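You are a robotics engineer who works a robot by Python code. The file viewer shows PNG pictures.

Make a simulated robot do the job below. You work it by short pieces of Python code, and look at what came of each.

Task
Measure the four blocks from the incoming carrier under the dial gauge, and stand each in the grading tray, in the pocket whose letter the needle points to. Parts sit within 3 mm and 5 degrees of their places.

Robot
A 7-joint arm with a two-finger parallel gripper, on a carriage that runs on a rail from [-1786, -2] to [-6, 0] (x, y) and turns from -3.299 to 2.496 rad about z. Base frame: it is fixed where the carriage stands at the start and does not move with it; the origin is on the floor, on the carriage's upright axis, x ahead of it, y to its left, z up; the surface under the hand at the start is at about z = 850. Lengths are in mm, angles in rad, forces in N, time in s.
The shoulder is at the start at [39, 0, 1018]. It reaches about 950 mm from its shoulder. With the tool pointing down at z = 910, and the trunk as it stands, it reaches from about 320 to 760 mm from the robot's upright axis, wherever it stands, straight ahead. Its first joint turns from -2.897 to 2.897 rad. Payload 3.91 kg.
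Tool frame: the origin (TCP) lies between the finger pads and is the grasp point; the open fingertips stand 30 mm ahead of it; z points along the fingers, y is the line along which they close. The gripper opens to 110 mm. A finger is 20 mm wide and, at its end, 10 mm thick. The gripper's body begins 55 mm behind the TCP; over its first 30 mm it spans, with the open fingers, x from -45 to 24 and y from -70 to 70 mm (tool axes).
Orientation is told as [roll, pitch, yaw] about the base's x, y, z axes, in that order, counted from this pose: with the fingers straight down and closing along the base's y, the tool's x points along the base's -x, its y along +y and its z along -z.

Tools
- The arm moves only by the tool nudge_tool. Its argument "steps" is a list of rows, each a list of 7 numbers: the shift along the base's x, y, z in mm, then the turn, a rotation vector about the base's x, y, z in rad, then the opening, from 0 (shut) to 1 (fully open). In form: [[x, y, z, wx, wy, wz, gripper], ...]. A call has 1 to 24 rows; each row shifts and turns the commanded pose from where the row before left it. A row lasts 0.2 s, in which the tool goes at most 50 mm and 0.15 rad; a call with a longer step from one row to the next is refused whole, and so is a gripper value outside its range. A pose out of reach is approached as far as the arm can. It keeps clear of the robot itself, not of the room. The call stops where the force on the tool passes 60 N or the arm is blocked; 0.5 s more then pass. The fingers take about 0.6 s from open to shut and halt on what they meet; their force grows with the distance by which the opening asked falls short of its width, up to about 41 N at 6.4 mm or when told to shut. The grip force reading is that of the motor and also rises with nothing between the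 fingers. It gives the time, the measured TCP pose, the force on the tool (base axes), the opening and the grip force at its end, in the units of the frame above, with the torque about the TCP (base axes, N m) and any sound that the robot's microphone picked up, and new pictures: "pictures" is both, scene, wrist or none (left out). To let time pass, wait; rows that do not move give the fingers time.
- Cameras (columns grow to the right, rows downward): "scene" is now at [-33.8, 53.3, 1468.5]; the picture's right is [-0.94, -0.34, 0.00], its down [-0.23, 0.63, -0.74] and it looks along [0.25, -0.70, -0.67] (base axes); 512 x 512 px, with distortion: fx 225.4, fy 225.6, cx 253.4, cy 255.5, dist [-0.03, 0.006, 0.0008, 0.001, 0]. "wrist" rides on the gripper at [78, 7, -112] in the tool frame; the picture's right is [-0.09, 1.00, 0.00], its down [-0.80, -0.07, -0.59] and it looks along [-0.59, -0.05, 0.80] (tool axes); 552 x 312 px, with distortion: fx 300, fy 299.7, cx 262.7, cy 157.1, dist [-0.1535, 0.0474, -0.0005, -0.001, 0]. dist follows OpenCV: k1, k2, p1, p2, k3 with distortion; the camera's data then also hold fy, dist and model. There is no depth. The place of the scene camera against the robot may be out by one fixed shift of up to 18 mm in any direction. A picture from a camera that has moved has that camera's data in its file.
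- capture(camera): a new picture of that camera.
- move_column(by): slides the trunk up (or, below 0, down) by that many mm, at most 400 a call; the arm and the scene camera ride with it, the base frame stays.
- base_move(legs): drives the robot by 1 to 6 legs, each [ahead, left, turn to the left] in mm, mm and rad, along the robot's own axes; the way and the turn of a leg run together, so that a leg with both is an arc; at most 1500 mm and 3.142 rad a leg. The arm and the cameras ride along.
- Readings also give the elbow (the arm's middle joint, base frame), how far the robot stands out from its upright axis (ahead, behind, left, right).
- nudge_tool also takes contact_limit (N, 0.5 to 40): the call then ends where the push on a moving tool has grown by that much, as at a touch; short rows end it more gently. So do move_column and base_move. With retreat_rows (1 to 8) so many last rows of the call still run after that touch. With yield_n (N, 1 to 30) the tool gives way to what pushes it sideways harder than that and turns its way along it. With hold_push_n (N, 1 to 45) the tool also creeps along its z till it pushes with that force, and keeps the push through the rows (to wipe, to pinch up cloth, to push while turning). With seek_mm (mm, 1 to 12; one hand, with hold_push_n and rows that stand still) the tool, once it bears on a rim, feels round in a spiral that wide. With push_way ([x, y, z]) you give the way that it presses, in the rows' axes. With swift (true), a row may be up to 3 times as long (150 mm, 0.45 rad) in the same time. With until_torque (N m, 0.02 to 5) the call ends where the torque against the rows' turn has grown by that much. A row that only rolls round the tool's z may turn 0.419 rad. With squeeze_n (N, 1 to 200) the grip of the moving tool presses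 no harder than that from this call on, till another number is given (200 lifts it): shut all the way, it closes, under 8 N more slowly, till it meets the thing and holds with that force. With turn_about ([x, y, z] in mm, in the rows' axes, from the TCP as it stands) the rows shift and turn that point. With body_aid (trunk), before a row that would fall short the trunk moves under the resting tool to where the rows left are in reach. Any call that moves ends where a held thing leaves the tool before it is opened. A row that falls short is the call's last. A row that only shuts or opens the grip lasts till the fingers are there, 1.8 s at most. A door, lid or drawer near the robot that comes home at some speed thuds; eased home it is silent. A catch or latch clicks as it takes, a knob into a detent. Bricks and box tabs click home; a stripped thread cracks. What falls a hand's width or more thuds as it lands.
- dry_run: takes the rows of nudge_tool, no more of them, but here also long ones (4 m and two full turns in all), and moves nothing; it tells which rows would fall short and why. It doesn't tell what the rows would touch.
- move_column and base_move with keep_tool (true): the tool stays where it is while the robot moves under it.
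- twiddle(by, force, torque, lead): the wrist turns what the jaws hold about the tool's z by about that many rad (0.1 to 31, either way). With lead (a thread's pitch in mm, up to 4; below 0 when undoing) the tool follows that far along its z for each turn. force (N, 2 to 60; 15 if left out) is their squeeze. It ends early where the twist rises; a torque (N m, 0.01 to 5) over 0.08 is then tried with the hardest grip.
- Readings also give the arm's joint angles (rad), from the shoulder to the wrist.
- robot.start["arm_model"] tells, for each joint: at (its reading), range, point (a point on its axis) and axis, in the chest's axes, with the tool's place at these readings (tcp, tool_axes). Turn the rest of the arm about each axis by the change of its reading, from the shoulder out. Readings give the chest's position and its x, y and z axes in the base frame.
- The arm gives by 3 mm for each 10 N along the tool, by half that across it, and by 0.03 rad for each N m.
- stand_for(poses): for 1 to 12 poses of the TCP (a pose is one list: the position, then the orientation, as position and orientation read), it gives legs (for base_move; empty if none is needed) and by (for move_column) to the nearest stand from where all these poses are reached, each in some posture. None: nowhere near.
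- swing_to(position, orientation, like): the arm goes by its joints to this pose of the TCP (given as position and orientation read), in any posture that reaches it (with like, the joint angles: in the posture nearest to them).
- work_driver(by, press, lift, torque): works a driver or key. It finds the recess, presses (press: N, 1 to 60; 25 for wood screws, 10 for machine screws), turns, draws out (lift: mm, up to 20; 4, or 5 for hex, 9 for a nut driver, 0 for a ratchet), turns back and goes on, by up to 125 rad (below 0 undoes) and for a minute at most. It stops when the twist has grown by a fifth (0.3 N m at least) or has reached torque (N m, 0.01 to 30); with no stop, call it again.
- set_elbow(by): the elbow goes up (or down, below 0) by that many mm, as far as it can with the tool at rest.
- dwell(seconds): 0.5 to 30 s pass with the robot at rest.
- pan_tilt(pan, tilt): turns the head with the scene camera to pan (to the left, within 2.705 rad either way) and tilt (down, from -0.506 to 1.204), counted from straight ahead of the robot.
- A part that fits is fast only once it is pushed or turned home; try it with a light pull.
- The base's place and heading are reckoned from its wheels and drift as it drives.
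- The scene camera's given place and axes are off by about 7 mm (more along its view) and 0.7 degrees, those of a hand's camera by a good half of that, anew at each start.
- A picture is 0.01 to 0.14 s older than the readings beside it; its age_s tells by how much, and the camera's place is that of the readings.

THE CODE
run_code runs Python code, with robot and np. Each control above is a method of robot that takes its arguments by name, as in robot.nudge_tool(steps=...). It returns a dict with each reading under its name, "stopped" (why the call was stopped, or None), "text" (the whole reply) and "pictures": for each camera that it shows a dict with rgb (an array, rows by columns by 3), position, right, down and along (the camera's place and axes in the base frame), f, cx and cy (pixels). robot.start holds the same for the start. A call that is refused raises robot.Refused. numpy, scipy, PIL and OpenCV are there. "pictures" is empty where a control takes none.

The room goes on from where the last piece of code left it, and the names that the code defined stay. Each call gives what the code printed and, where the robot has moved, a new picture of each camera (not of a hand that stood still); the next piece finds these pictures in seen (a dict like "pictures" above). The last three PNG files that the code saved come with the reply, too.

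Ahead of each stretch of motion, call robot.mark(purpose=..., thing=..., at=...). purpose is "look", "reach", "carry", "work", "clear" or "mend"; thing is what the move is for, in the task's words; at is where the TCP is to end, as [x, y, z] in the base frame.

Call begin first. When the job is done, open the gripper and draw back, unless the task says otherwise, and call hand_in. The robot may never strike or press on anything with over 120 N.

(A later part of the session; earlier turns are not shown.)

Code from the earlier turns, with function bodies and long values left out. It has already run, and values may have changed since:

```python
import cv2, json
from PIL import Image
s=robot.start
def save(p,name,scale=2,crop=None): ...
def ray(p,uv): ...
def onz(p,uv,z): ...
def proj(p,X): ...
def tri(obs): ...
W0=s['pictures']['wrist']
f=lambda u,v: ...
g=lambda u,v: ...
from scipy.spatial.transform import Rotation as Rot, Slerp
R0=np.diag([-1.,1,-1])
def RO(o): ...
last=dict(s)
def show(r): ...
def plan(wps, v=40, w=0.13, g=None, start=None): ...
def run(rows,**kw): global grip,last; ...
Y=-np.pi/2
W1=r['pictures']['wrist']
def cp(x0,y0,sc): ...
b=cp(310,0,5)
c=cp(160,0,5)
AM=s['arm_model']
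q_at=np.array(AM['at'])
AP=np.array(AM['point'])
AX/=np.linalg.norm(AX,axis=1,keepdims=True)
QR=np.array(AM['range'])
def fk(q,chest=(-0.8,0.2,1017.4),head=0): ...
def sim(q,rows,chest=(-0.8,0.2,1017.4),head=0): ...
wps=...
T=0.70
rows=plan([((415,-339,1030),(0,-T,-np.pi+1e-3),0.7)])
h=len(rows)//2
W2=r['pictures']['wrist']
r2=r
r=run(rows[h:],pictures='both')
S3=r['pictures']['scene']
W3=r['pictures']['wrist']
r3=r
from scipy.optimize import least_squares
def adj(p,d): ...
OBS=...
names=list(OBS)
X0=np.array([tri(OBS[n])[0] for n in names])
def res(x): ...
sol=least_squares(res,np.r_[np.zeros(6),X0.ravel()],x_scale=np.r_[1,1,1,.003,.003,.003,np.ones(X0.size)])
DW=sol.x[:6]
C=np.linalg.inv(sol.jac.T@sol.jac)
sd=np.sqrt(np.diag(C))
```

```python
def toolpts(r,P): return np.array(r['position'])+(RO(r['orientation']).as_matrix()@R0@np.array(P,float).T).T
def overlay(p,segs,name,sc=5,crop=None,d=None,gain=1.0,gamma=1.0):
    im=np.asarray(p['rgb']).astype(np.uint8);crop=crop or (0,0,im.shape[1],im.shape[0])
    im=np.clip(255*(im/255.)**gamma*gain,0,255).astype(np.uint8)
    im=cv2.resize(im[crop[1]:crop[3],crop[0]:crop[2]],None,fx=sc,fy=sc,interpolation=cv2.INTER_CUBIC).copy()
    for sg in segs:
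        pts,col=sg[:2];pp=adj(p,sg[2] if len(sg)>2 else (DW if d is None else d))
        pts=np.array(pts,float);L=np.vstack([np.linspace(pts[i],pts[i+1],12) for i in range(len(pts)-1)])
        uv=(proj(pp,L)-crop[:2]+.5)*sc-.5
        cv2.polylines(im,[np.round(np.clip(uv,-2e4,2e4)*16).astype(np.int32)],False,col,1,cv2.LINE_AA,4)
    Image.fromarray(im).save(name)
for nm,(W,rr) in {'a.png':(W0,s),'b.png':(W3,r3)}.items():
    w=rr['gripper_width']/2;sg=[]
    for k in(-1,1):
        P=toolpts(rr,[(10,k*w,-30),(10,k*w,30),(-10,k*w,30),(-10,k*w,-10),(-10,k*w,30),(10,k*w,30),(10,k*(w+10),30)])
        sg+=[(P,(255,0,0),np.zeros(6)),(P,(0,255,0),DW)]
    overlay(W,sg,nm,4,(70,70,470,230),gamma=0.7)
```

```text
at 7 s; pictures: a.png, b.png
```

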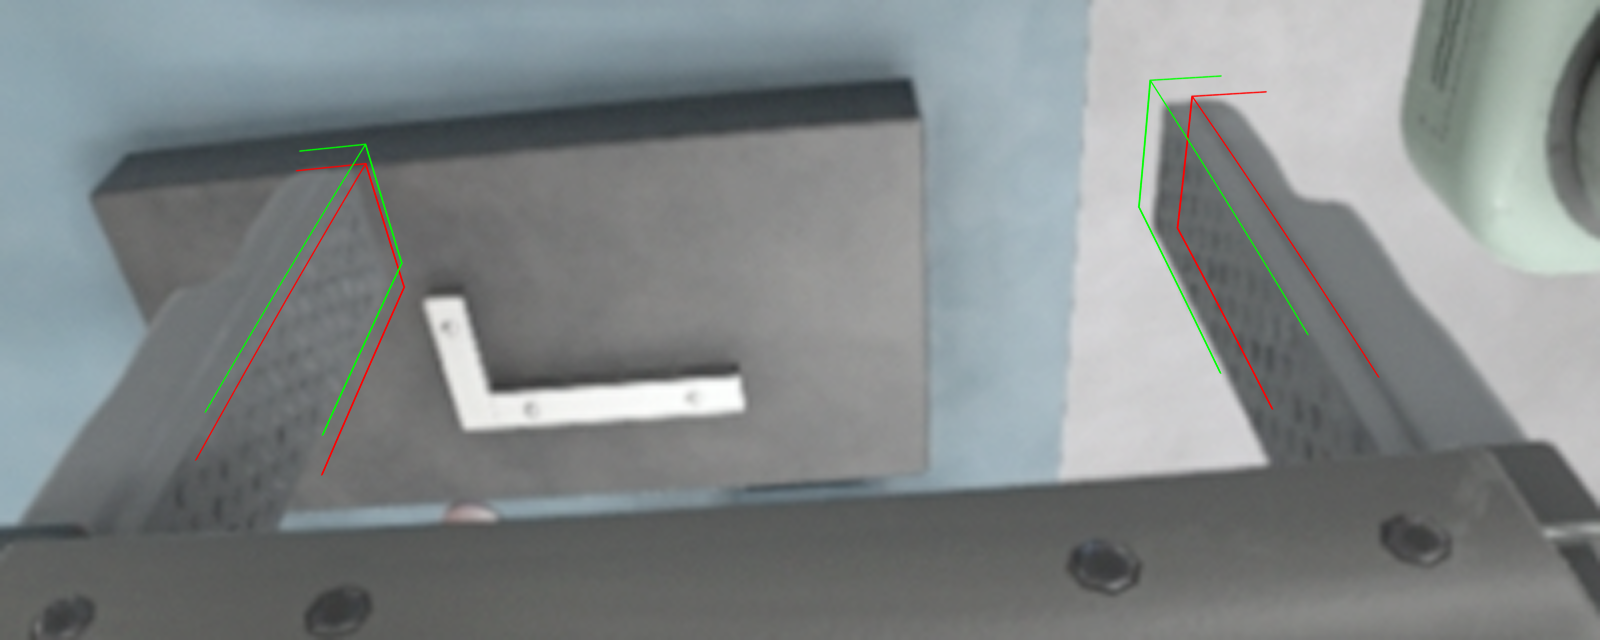

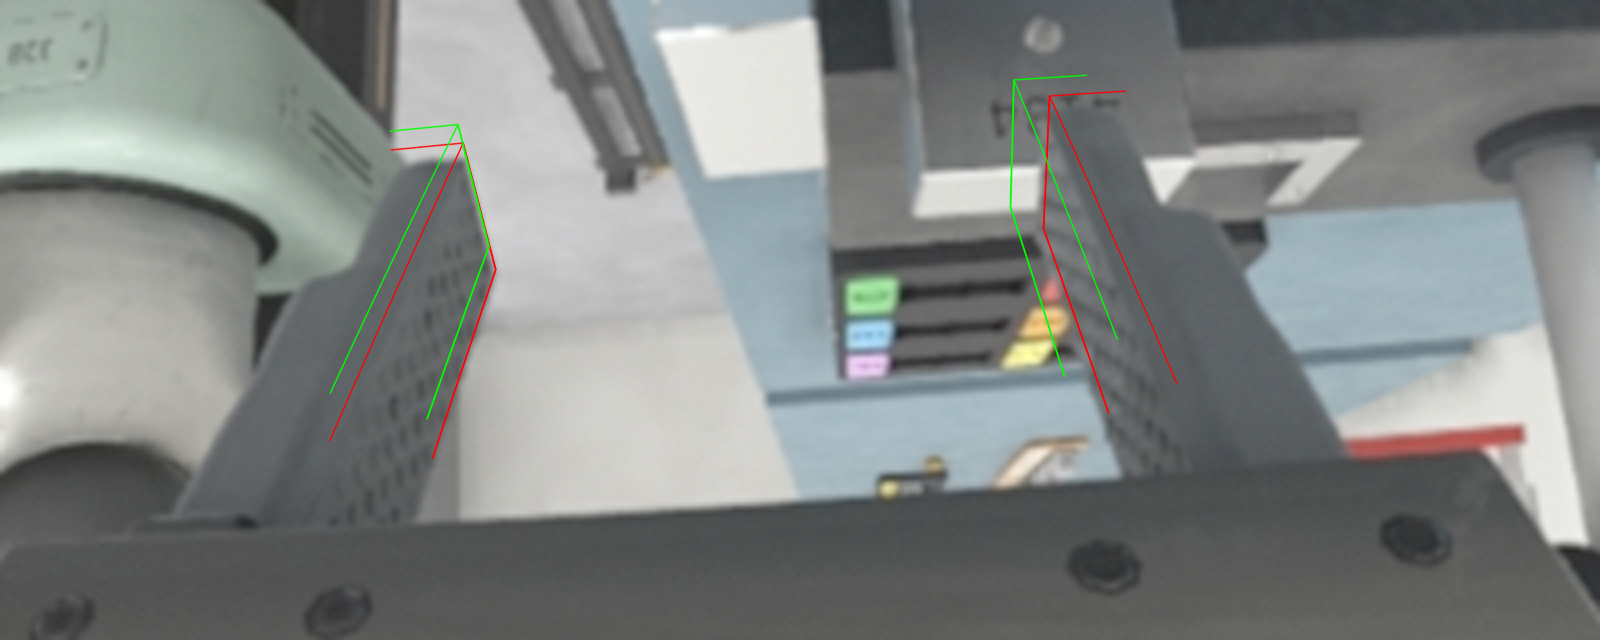

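```python
def intool(p,r):
    R=RO(r['orientation']).as_matrix()@R0;q=dict(p)
    q['position']=R.T@(np.array(p['position'])-r['position'])
    for k in('right','down','along'):q[k]=R.T@np.array(p[k])
    return q
r1={'position': [129.4, -344.4, 1179.5], 'orientation': [-0.001, 0.0, -1.572]}
for W,rr in((W0,s),(W1,r1),(W2,r2),(W3,r3)):
    q=intool(W,rr);print(q['position'],q['right'],q['along'])
WT=dict(intool(W0,s));WT['position']=np.mean([intool(W,rr)['position'] for W,rr in((W0,s),(W1,r1),(W2,r2),(W3,r3))],0);print(WT['position'])
WT['position']=np.array([78,7,-112.])
e=cp(70,70,4)
FO=[((10,-54.9,30),e(365,168)),((-10,-54.9,30),e(396,285)),((10,54.9,30),e(1164,103)),((-10,54.9,30),e(1153,228)),
    ((10,-38.45,30),e(467,158)),((-10,-38.45,30),e(496,275)),((10,38.45,30),e(1043,108)),((-10,38.45,30),e(1036,234))]
def ba(OBS,Ws):
    names=list(OBS);X0=np.array([tri(OBS[n])[0] for n in names]);idx={id(W):i for i,W in enumerate(Ws)};m=len(Ws)
    def res(x):
        d=x[:6];D=x[6:6+6*m].reshape(m,6);X=x[6+6*m:].reshape(-1,3);e=[]
        PP=[adj(W,d+D[i]) for i,W in enumerate(Ws)]
        for n,P in zip(names,X):
            for p,uv in OBS[n]: e+=list((proj(PP[idx[id(p)]],P)[0]-uv)/0.4)
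        ef=(proj(adj(WT,d),[o[0] for o in FO])-np.array([o[1] for o in FO])).ravel()/2.0
        return np.r_[e,ef,d[:3]/4,d[3:]/0.007,(D/[.5,.5,.5,.001,.001,.001]).ravel()]
    sc=np.r_[np.tile([1,1,1,.003,.003,.003],m+1),np.ones(X0.size)]
    sol=least_squares(res,np.r_[np.zeros(6+6*m),X0.ravel()],x_scale=sc)
    sd=np.sqrt(np.diag(np.linalg.inv(sol.jac.T@sol.jac)))
    print(sol.x[:6]*[1,1,1,1e3,1e3,1e3],sd[:6]*[1,1,1,1e3,1e3,1e3],np.sqrt(np.mean(sol.fun**2)))
    return sol.x[:6],sol.x[6:6+6*m].reshape(m,6),dict(zip(names,sol.x[6+6*m:].reshape(-1,3)))
DW,DD,PT=ba(OBS,[W0,W1,W2,W3])
print((proj(adj(WT,DW),[o[0] for o in FO])-np.array([o[1] for o in FO])).round(1).tolist())
for n in PT: print(n,PT[n].round(1))
print('fence inner',onz(adj(W1,DW+DD[1]),[c(531,749),c(378,760)],PT['L2'][2]),onz(adj(W2,DW+DD[2]),[g(764,333),g(706,365)],PT['L2'][2]))
print('lever',onz(adj(W3,DW),[g(1128,441)],1010), [ (lambda d,o:o+d*(104-o[0])/d[0])(ray(adj(W3,DW),uv)[0],adj(W3,DW)['position']).round() for uv in (g(1128,441),g(1128,452),g(1018,452),g(1160,514))])
save(W2,'a.png',10,(240,150,380,205));save(W3,'b.png',10,(380,160,500,230))
```

```text
[  78.2    6.1 -112.2] [-0.09   0.996 -0.001] [-0.59  -0.053  0.805]
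[  77.509    7.696 -110.408] [-0.086  0.996 -0.   ] [-0.591 -0.051  0.805]
[  78.451    6.422 -110.397] [-0.087  0.996  0.   ] [-0.592 -0.052  0.804]
[  77.523    8.282 -111.867] [-0.087  0.996 -0.001] [-0.595 -0.051  0.802]
[  77.921    7.125 -111.218]
[ 1.039  0.488 -3.882  1.062  3.446 -2.757] [0.628 0.632 1.15  2.606 1.915 2.328] 0.5066398037472297
[[-2.1, -1.0], [-0.5, 0.0], [0.1, -0.7], [-0.5, 0.3], [1.2, -1.2], [1.7, 0.3], [-0.1, 0.0], [0.3, 0.7]]
plate fl [  16.6 -355.   889. ]
plate fr [ 192.3 -354.8  886.8]
plate bl [  18.3 -684.8  887.5]
plate fl bottom [  17.2 -354.   849.3]
L1 [  70.9 -554.5  901.2]
L2 [ 138.5 -553.9  900.5]
L3 [ 138.3 -432.4  900.6]
L4 [ 119.8 -432.7  901.2]
scr1 [ 129.  -452.5  901.7]
scr2 [ 129.4 -521.6  902.1]
probe [ 104.8 -522.1  998.2]
b1 fr [ 263.7 -375.8  952.2]
b1 fl [ 233.9 -375.3  952.2]
b1 bl [ 231.8 -446.5  952.4]
b1 br [ 261.7 -446.3  952.3]
b2 fl [ 277.9 -322.1  955.1]
b2 fr [ 349.7 -321.1  954. ]
b2 br [ 350.5 -350.7  954.4]
b2 bl [ 278.3 -351.3  955.2]
D [-104.8 -376.4  879.3]
A [-105.  -489.7  879.5]
fence inner [[ 120.101 -538.766  900.527]
 [  70.793 -538.951  900.527]] [[ 120.465 -537.544  900.527]
 [  70.196 -540.175  900.527]]
lever [[ 112.603 -611.193 1010.   ]] [array([ 104., -616., 1009.]), array([ 104., -615., 1016.]), array([ 104., -544., 1010.]), array([ 104., -629., 1055.])]
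at 7 s; pictures: a.png, b.png
```

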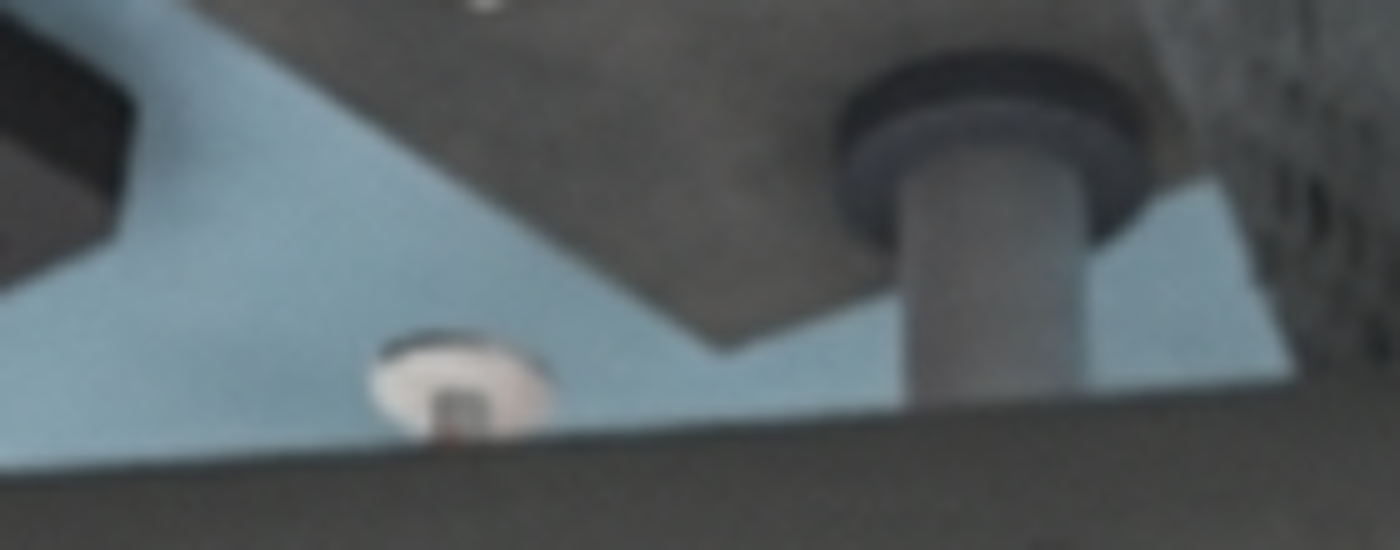

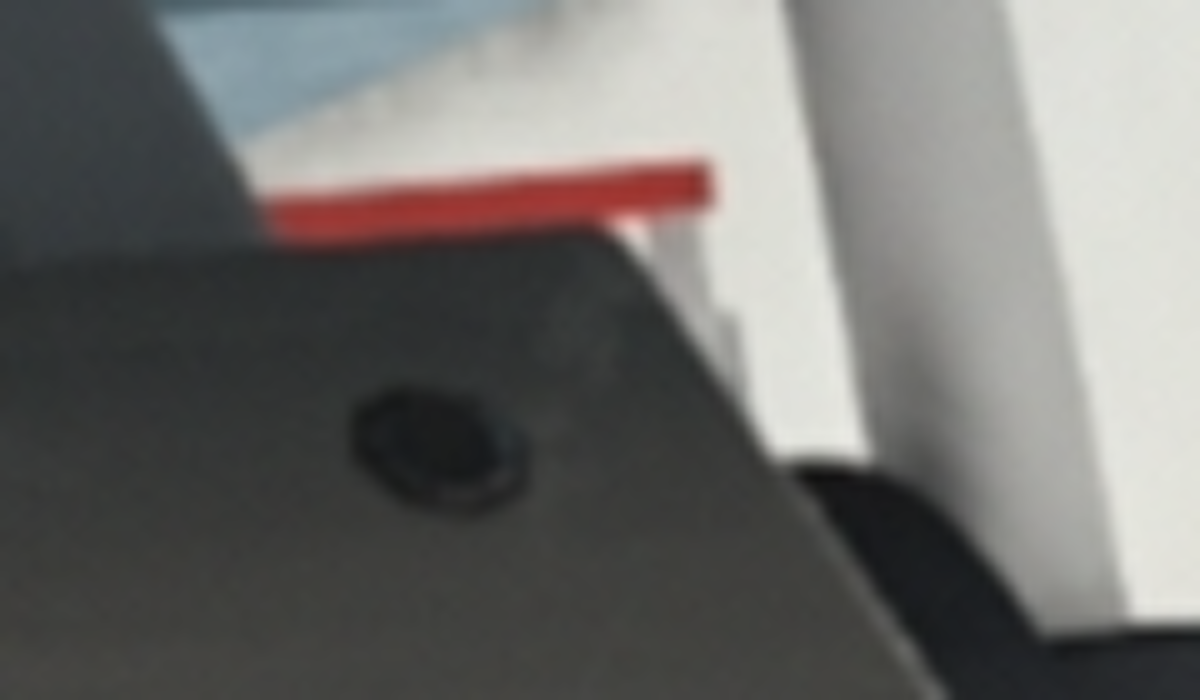

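```python
T=0.45
def go(wps,v=40,w=0.13,**kw):
    global cmd
    rows=plan(wps,v,w,start=cmd);r=run(rows,**kw)
    if r['stopped']: cmd={'position':r['position'],'orientation':r['orientation']}
    else: cmd={'position':wps[-1][0],'orientation':wps[-1][1]}
    return r
def still(gv,n=1,**kw): return run([[0,0,0,0,0,0,gv]]*n,**kw)
cmd={'position':[415.3,-339.1,1028.8],'orientation':[0.001,-0.699,-3.1412]}
robot.mark(purpose='reach',thing='first block',at=[332,-336.2,935])
o=(0,-T,-np.pi+0.011)
r=go([((348,-336.2,960),o,0.52),((332,-336.2,935),o,0.5)],v=25,pictures='wrist');W4=r['pictures']['wrist'];r4=r
def box(cx,cy,yaw,z0=849.5,h=103,L=72,Wd=30):
    R=Rot.from_euler('z',yaw).as_matrix()
    P=[R@np.array([a*L/2,b_*Wd/2,0])+[cx,cy,0] for a,b_ in((1,1),(1,-1),(-1,-1),(-1,1),(1,1))]
    P=np.array(P);col=(255,0,0)
    return [(P+[0,0,z0],col),(P+[0,0,z0+h],col)]+[([p+[0,0,z0],p+[0,0,z0+h]],col) for p in P[:4]]
overlay(W4,box(314.1,-336.3,0.011,h=105)+box(247.8,-411,np.pi/2-0.029),'a.png',2.5)
```

```text
{'stopped': None, 't': 8.7, 'position': [330.5, -336.9, 933.5], 'orientation': [0.001, -0.453, -3.13], 'force': [0.0, 0.2, 1.0], 'ft_torque': [0.01, 0.01, 0.03], 'gripper_width': 54.0, 'gripper_force': 0.0, 'joint angles': [0.944, 0.522, 0.29, 1.801, -0.447, 1.246, 2.697], 'elbow': [176.7, -170.1, 1329.5]}
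at 9 s; pictures: scene, wrist, a.png
```

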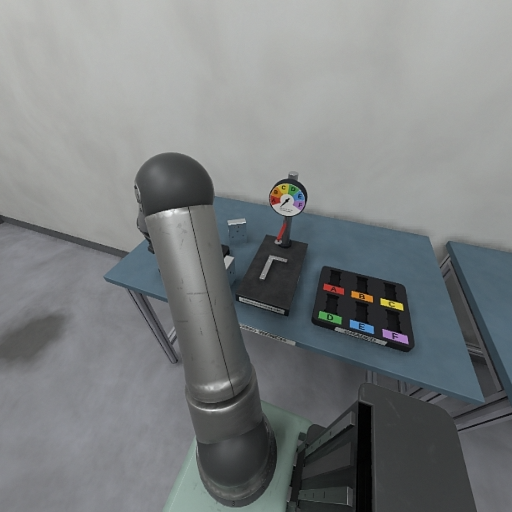

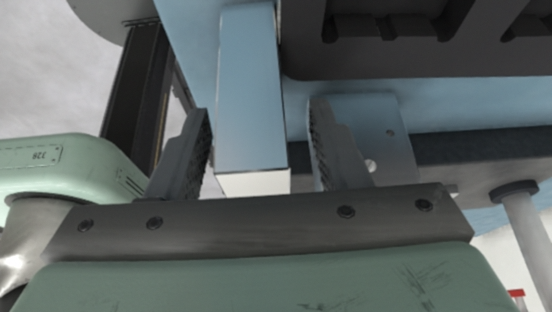

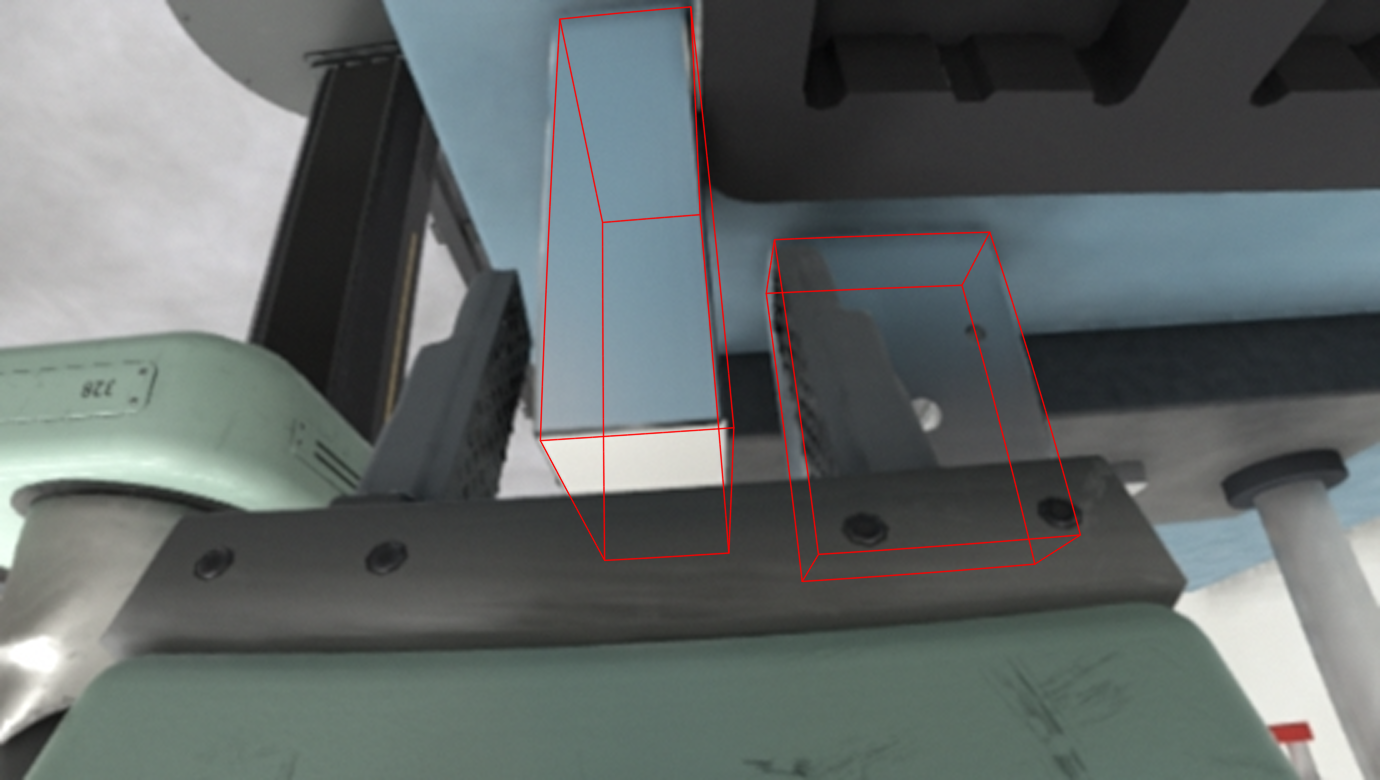

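```python
r=still(0,pictures='wrist');Wg1=r['pictures']['wrist'];rg1=r
assert 25<r['gripper_width']<33
OG=(0,-T,Y)
robot.mark(purpose='carry',thing='first block',at=[104,-484,973])
r=go([((325,-334,1010),o),((270,-340,1060),(0,-T,-2.8)),((160,-395,1055),(0,-T,-1.95)),((102,-432,1000),OG)],v=32,pictures='both')
W5=r['pictures']['wrist'];r5=r
fence=lambda z:[([(120,-432.6,z),(138.4,-432.6,z),(138.4,-554.2,z),(70.7,-554.2,z),(70.7,-538.7,z),(120,-538.7,z),(120,-432.6,z)],(0,255,0))]
overlay(W5,fence(900.7)+fence(888),'a.png',2.5);save(Wg1,'b.png',2.5)
```

```text
{'stopped': None, 't': 10.0, 'position': [332.3, -335.6, 935.4], 'orientation': [-0.005, -0.453, -3.128], 'force': [-0.5, 3.2, -0.1], 'ft_torque': [0.05, -0.04, -0.05], 'gripper_width': 30.0, 'gripper_force': 41.1, 'joint angles': [0.946, 0.522, 0.291, 1.799, -0.443, 1.248, 2.695], 'elbow': [179.2, -172.3, 1328.1]}
{'stopped': None, 't': 13.6, 'position': [102.6, -433.4, 1000.7], 'orientation': [-0.005, -0.455, -1.568], 'force': [0.3, -0.6, -6.1], 'ft_torque': [0.09, -0.02, 0.04], 'gripper_width': 30.0, 'gripper_force': 40.8, 'joint angles': [1.386, 0.044, -0.002, 2.253, -0.215, 0.405, 0.361], 'elbow': [48.9, -53.3, 1394.1]}
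at 14 s; pictures: scene, wrist, a.png, b.png
```

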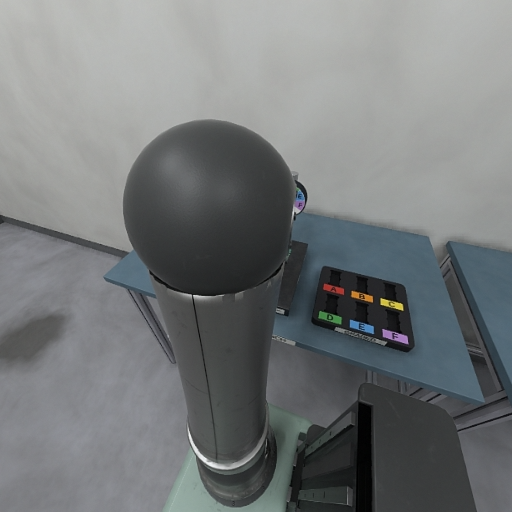

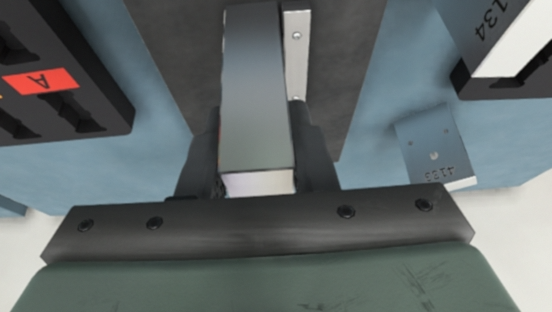

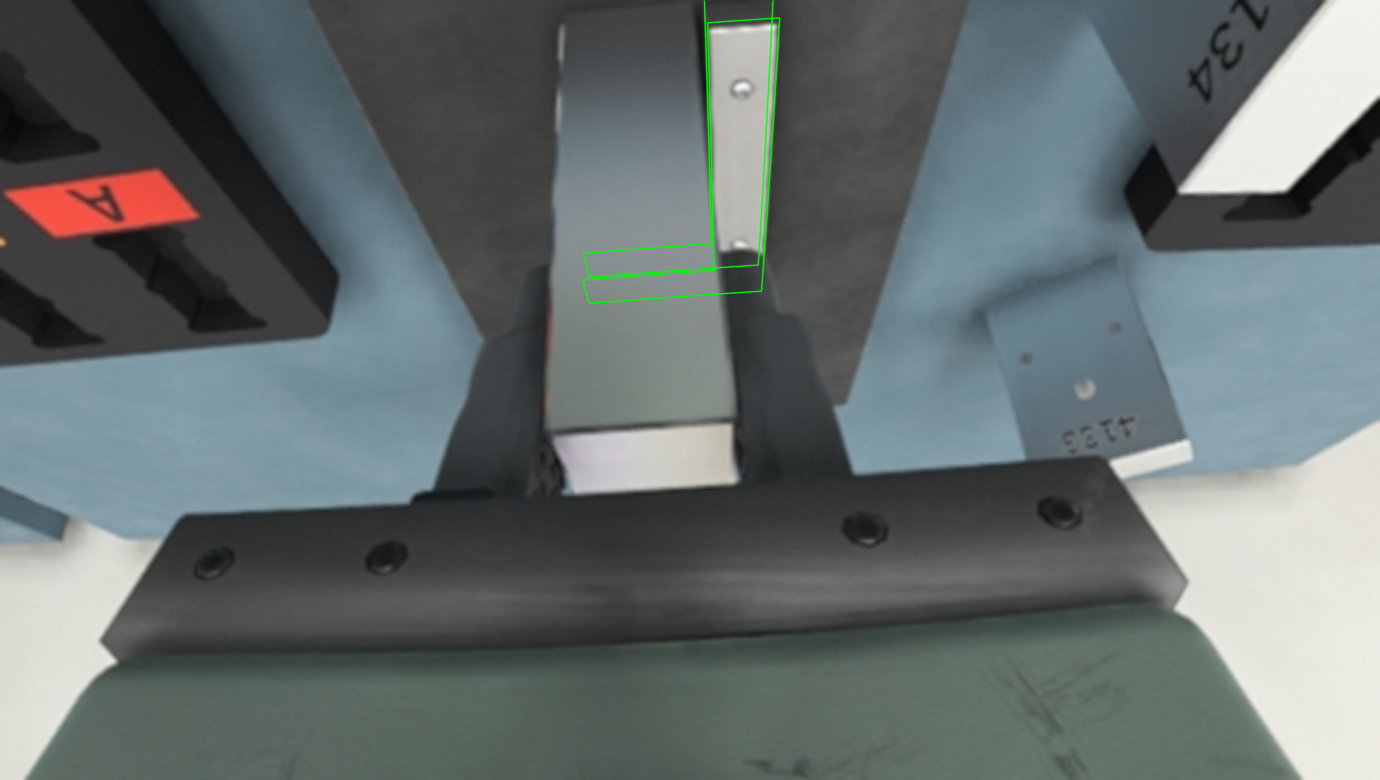

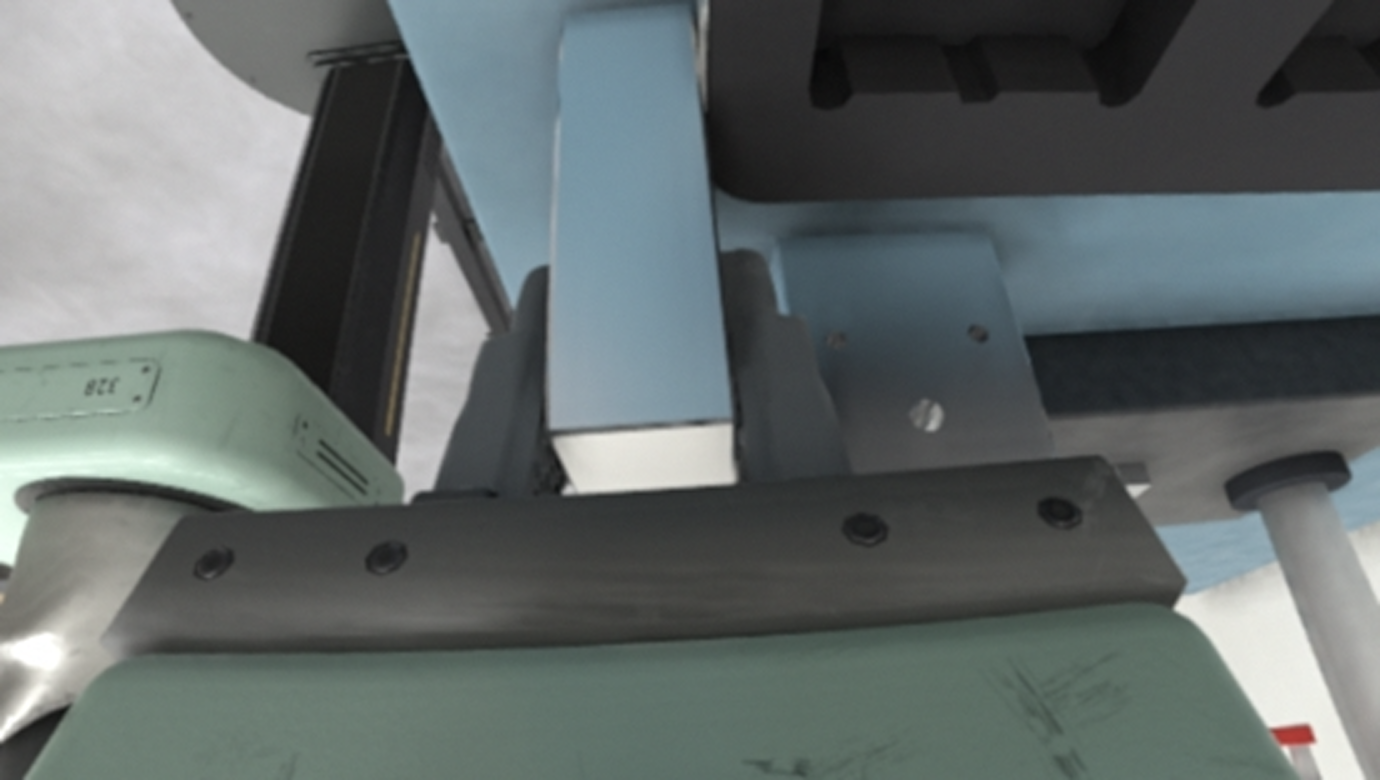

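```python
def touch(segs,limit,**kw):
    global cmd
    rows=[];st=dict(cmd)
    for p,o_,v in segs:
        rows+=plan([(p,o_)],v,start=st);st={'position':p,'orientation':o_}
    r=run(rows,contact_limit=limit,**kw)
    cmd={'position':r['position'],'orientation':st['orientation']} if r['stopped'] else st
    return r
r=touch([((102,-434,978),OG,5),((102,-434,970),OG,1)],4,pictures='wrist');print(r['text'])
save(r['pictures']['wrist'],'a.png',2.5)
```

```text
{'stopped': "stopped in row 11: the force on the tool changed by as much as was asked; the commanded pose now lies on the row's line, as far along as the tool got", 't': 16.4, 'position': [103.1, -434.6, 975.4], 'orientation': [0.003, -0.45, -1.572], 'force': [-0.1, 0.9, -5.2], 'ft_torque': [0.08, 0.04, 0.01], 'gripper_width': 30.0, 'gripper_force': 41.4, 'joint angles': [1.379, 0.096, -0.01, 2.278, -0.232, 0.333, 0.386], 'elbow': [55.1, -73.7, 1392.5]}
t: 16.4
position: [103.1, -434.6, 975.4]
orientation: [0.003, -0.45, -1.572]
force: [-0.1, 0.9, -5.2]
ft_torque: [0.08, 0.04, 0.01]
gripper_width: 30.0
gripper_force: 41.4
joint angles: [1.379, 0.096, -0.01, 2.278, -0.232, 0.333, 0.386]
elbow: [55.1, -73.7, 1392.5]
joints allow a turn about the tool's z of: [3.84, -4.014]
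trunk travel left (down, up): [-463.0, 127.0]
robot x, y, heading: [-1.9, 2.7, -0.005]
stands out: [209.0, 1995.0, 220.0, 457.0]
chest position: [-0.8, -0.0, 1017.3]
chest axes: [[1.0, 0.0, 0.0], [0.0, 1.0, 0.0002], [0.0, -0.0002, 1.0]]
head pan, tilt: [-1.225, 0.738]
stopped in row 11: the force on the tool changed by as much as was asked; the commanded pose now lies on the row's line, as far along as the tool got
at 16 s; pictures: scene, wrist, a.png
```

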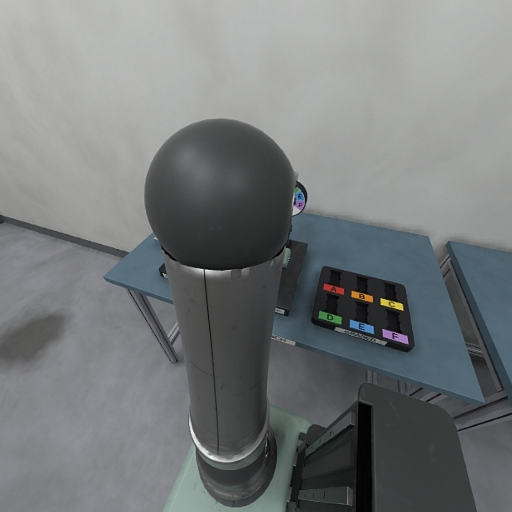

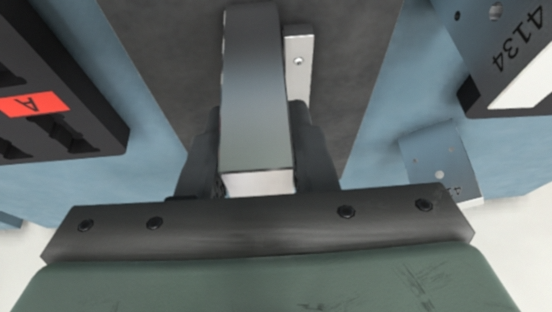

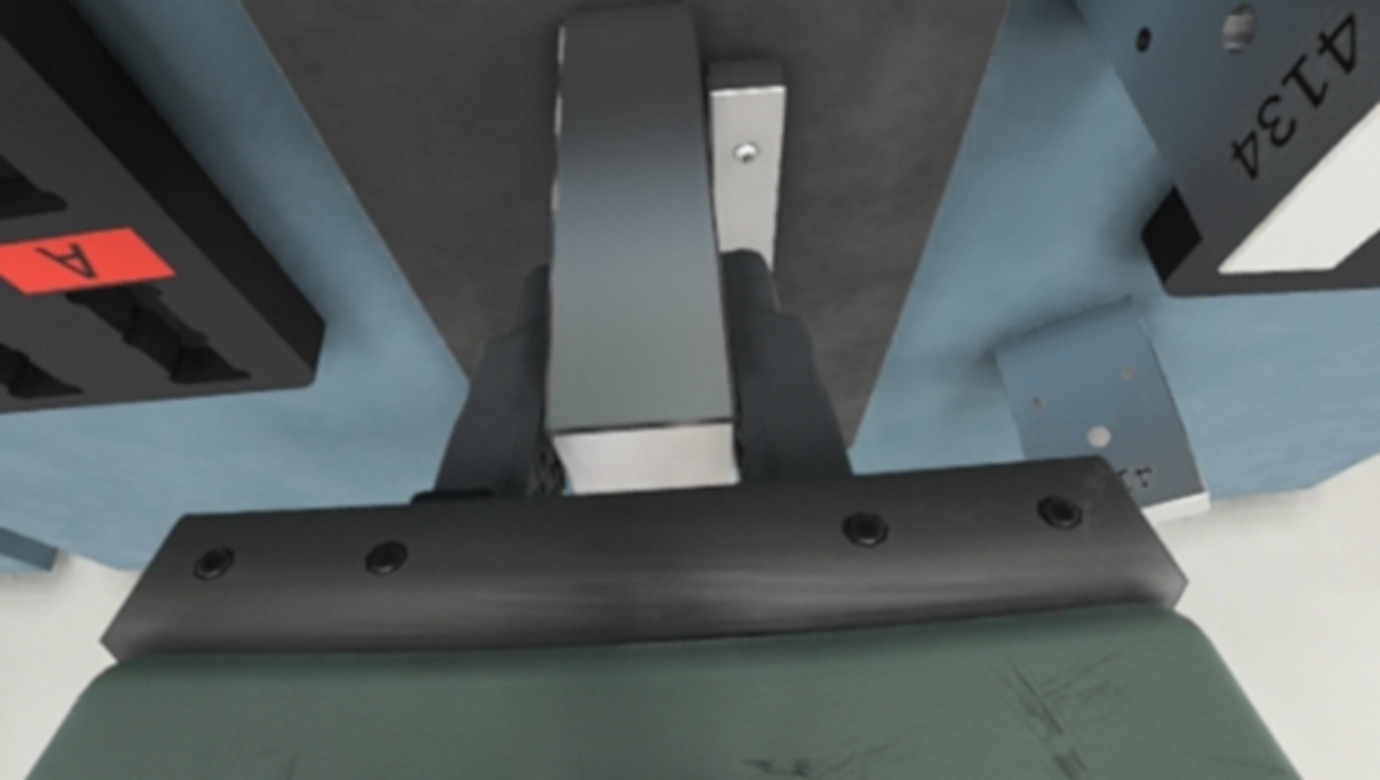

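```python
cmd={'position':[102.5,-434.3,974.9],'orientation':OG}
robot.mark(purpose='work',thing='first block under the dial gauge',at=[104.5,-484.5,974.6])
r=touch([((104.3,-480,974.6),OG,5),((104.5,-488,974.6),OG,1.2)],6,pictures='both')
save(r['pictures']['wrist'],'a.png',2.5);save(r['pictures']['scene'],'b.png',10,(255,165,325,255))
```

```text
{'stopped': "stopped in row 3: the force on the tool changed by as much as was asked; the commanded pose now lies on the row's line, as far along as the tool got", 't': 17.5, 'position': [104.0, -439.3, 975.8], 'orientation': [0.003, -0.45, -1.572], 'force': [0.2, -0.1, -5.7], 'ft_torque': [0.09, 0.04, 0.0], 'gripper_width': 30.0, 'gripper_force': 41.3, 'joint angles': [1.379, 0.108, -0.012, 2.262, -0.227, 0.337, 0.379], 'elbow': [52.1, -76.1, 1393.2]}
at 18 s; pictures: scene, wrist, a.png, b.png
```

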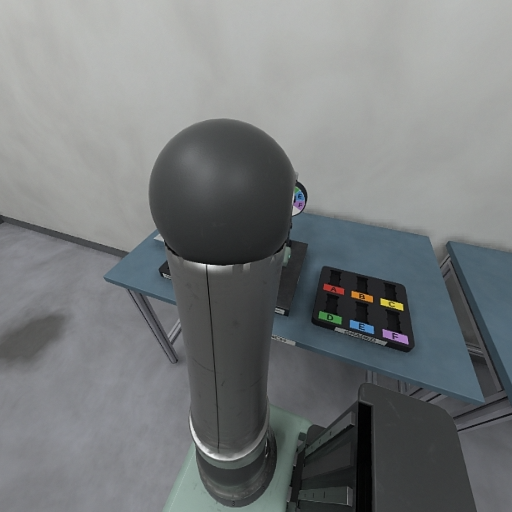

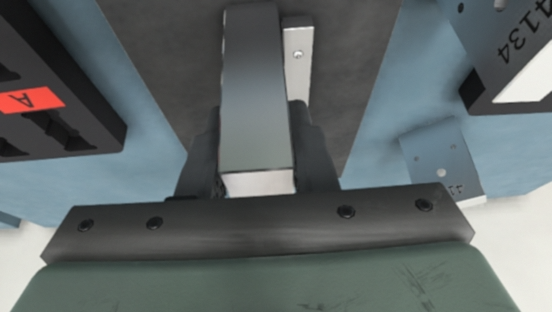

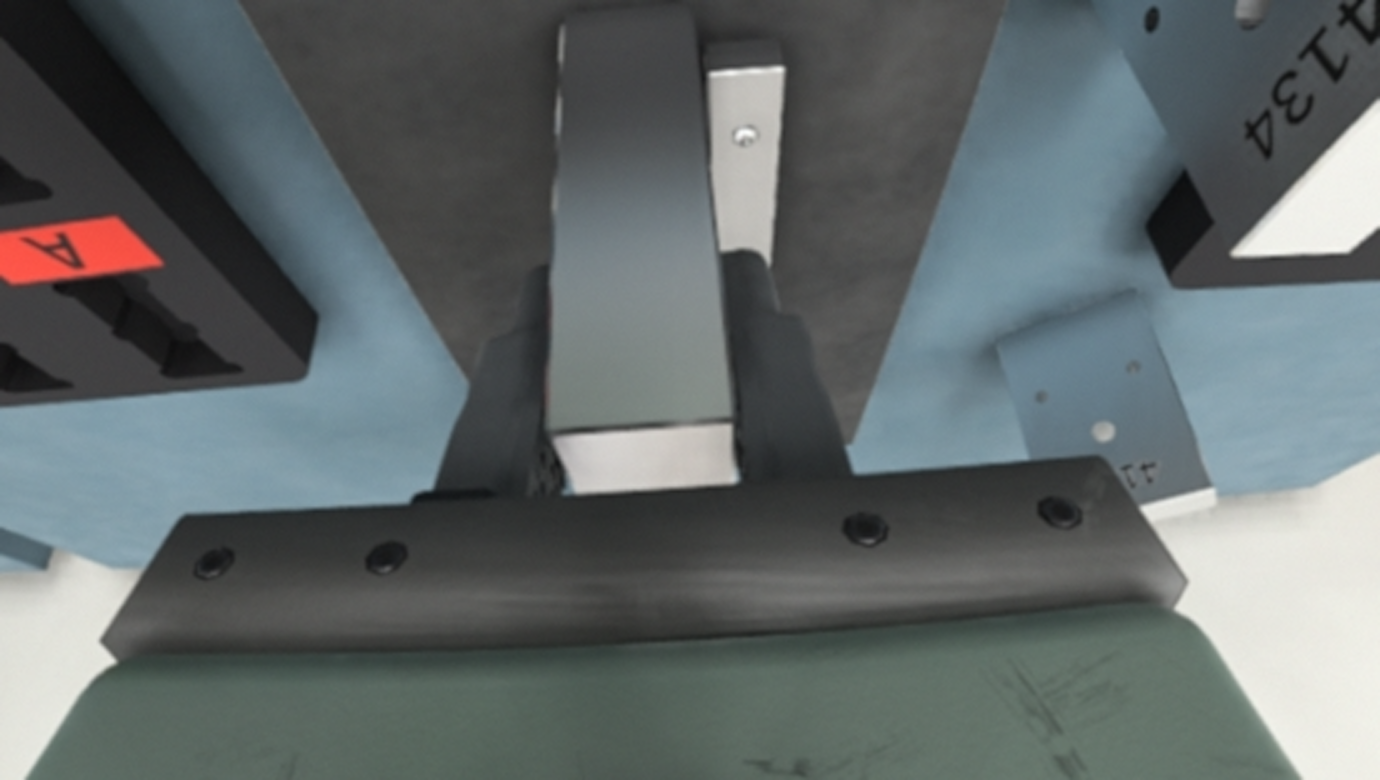

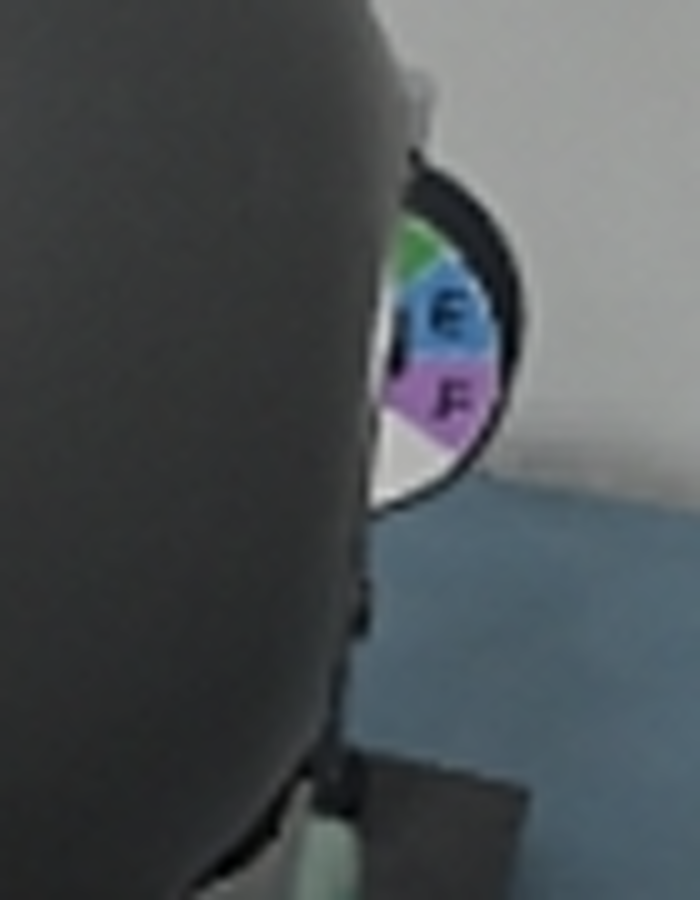

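```python
cmd={'position':[103.3,-439.3,975.4],'orientation':OG}
r=touch([((104.2,-480,976.0),OG,5),((104.4,-488,975.8),OG,1.2)],9,pictures='both')
save(r['pictures']['wrist'],'a.png',2.5);save(r['pictures']['scene'],'b.png',10,(255,165,325,255))
```

```text
{'stopped': None, 't': 21.0, 'position': [105.2, -487.8, 975.9], 'orientation': [0.002, -0.445, -1.571], 'force': [-0.5, 2.6, -5.4], 'ft_torque': [0.25, 0.07, -0.02], 'gripper_width': 30.0, 'gripper_force': 41.0, 'joint angles': [1.403, 0.215, -0.009, 2.117, -0.18, 0.377, 0.312], 'elbow': [56.7, -116.8, 1382.7]}
at 21 s; pictures: scene, wrist, a.png, b.png
```

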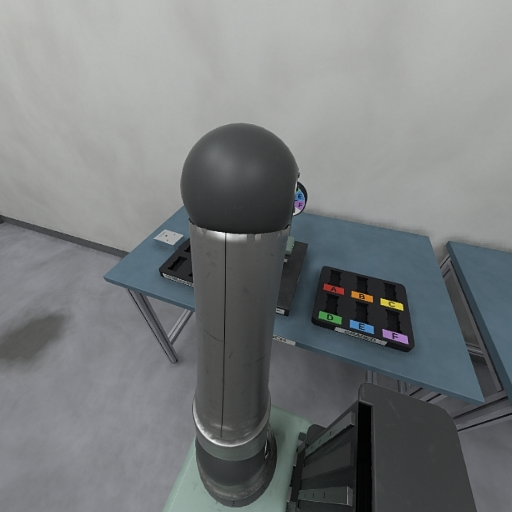

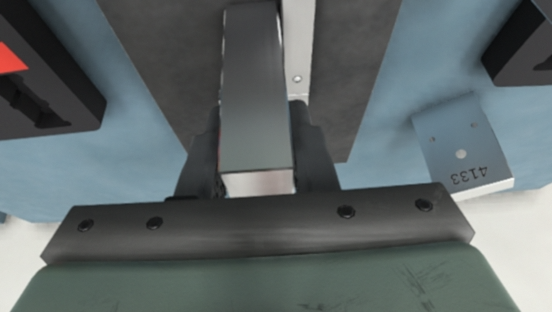

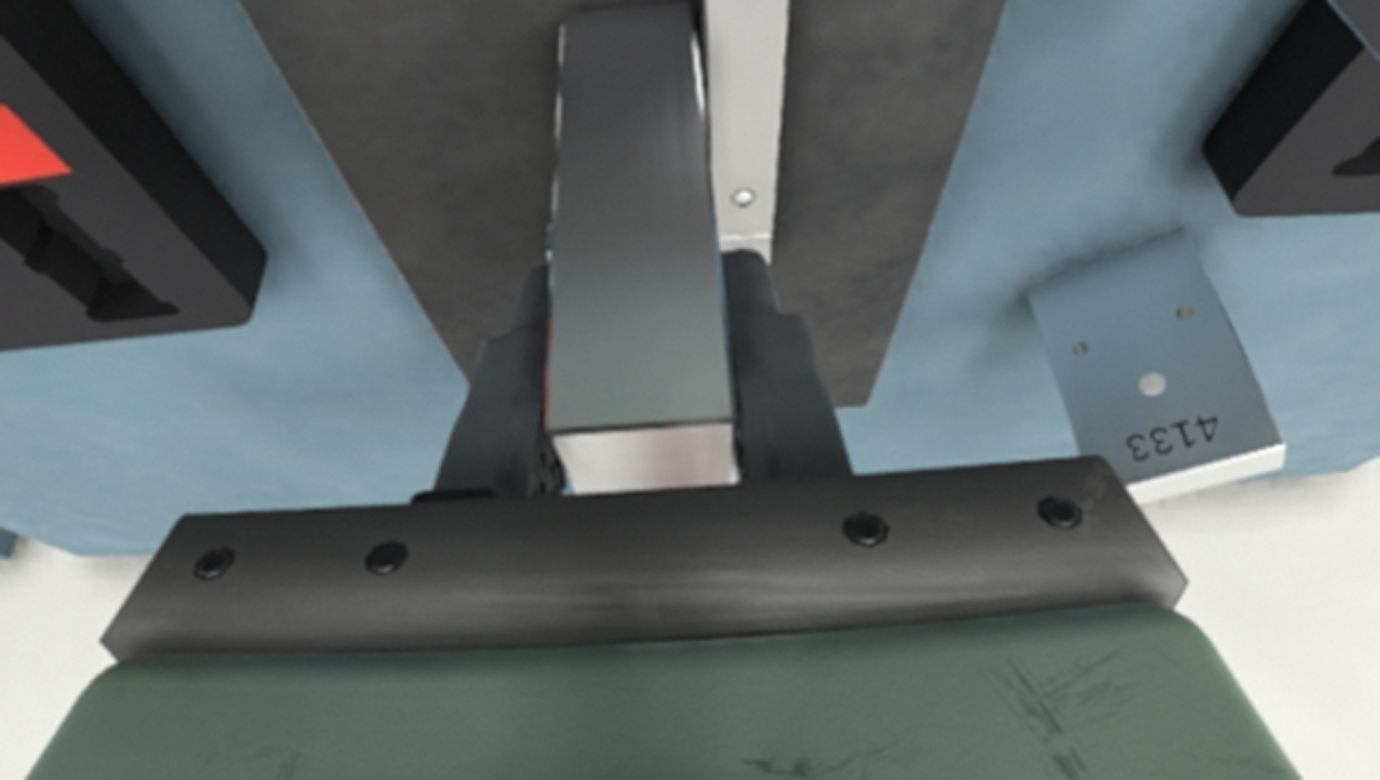

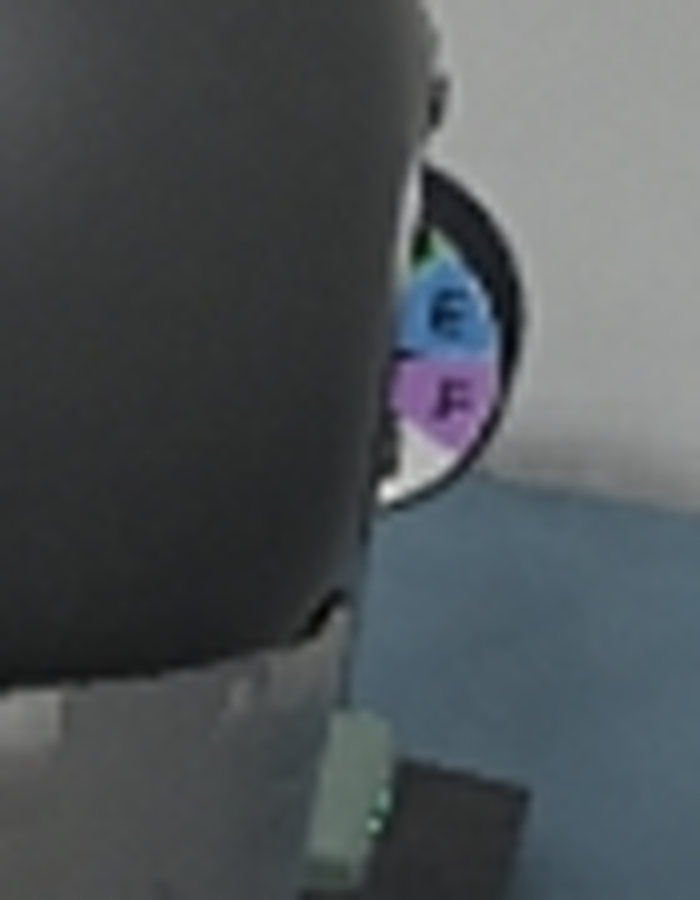

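```python
robot.mark(purpose='work',thing='first block under the dial gauge',at=[104.4,-487.3,974.6])
r=run([[0,0.7,-1.2,0,0,0,0],[0,0,0,0,0,0,0.36]],pictures='both');cmd={'position':[104.4,-487.3,974.6],'orientation':OG}
Wf1=r['pictures']['wrist'];rf1=r;Sf1=r['pictures']['scene']
save(Sf1,'a.png',10,(255,165,325,255))
robot.mark(purpose='look',thing='dial gauge',at=[104.4,-487.3,974.6])
r=robot.pan_tilt(pan=-2.08,tilt=0.55);S=r['pictures']['scene'];print({a:b for a,b in S.items() if a!='rgb'})
d=ray(S3,(287,201))[0];DIAL=S3['position']+d*(-597-S3['position'][1])/d[1];print(DIAL)
def dial(name,n=6,R=36,sc=12):
    ps=[robot.capture(camera='scene')['pictures']['scene'] for i in range(n)]
    im=np.mean([p['rgb'] for p in ps],0);u,v=proj(ps[0],DIAL)[0].astype(int)
    save(im,name,sc,(max(0,u-R),v-R,u+R,v+R))
dial('b.png')
```

```text
{'stopped': None, 't': 21.9, 'position': [103.5, -487.8, 975.0], 'orientation': [0.005, -0.451, -1.573], 'force': [0.2, 0.0, 0.5], 'ft_torque': [0.03, 0.03, -0.01], 'gripper_width': 39.9, 'gripper_force': 0.1, 'joint angles': [1.401, 0.215, -0.01, 2.121, -0.18, 0.363, 0.314], 'elbow': [56.7, -116.8, 1382.7]}
{'position': array([-123.2,   52.2, 1488.7]), 'right': array([-0.873,  0.487,  0.   ]), 'down': array([ 0.255,  0.457, -0.852]), 'along': array([-0.415, -0.744, -0.523]), 'f': 225.4, 'cx': 253.4, 'cy': 255.5, 'fy': 225.6, 'dist': array([-0.03 ,  0.006,  0.001,  0.001,  0.   ]), 'model': 'radial', 'age_s': 0.032}
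[  85.58  -597.    1111.629]
at 23 s; pictures: scene, wrist, a.png, b.png
```

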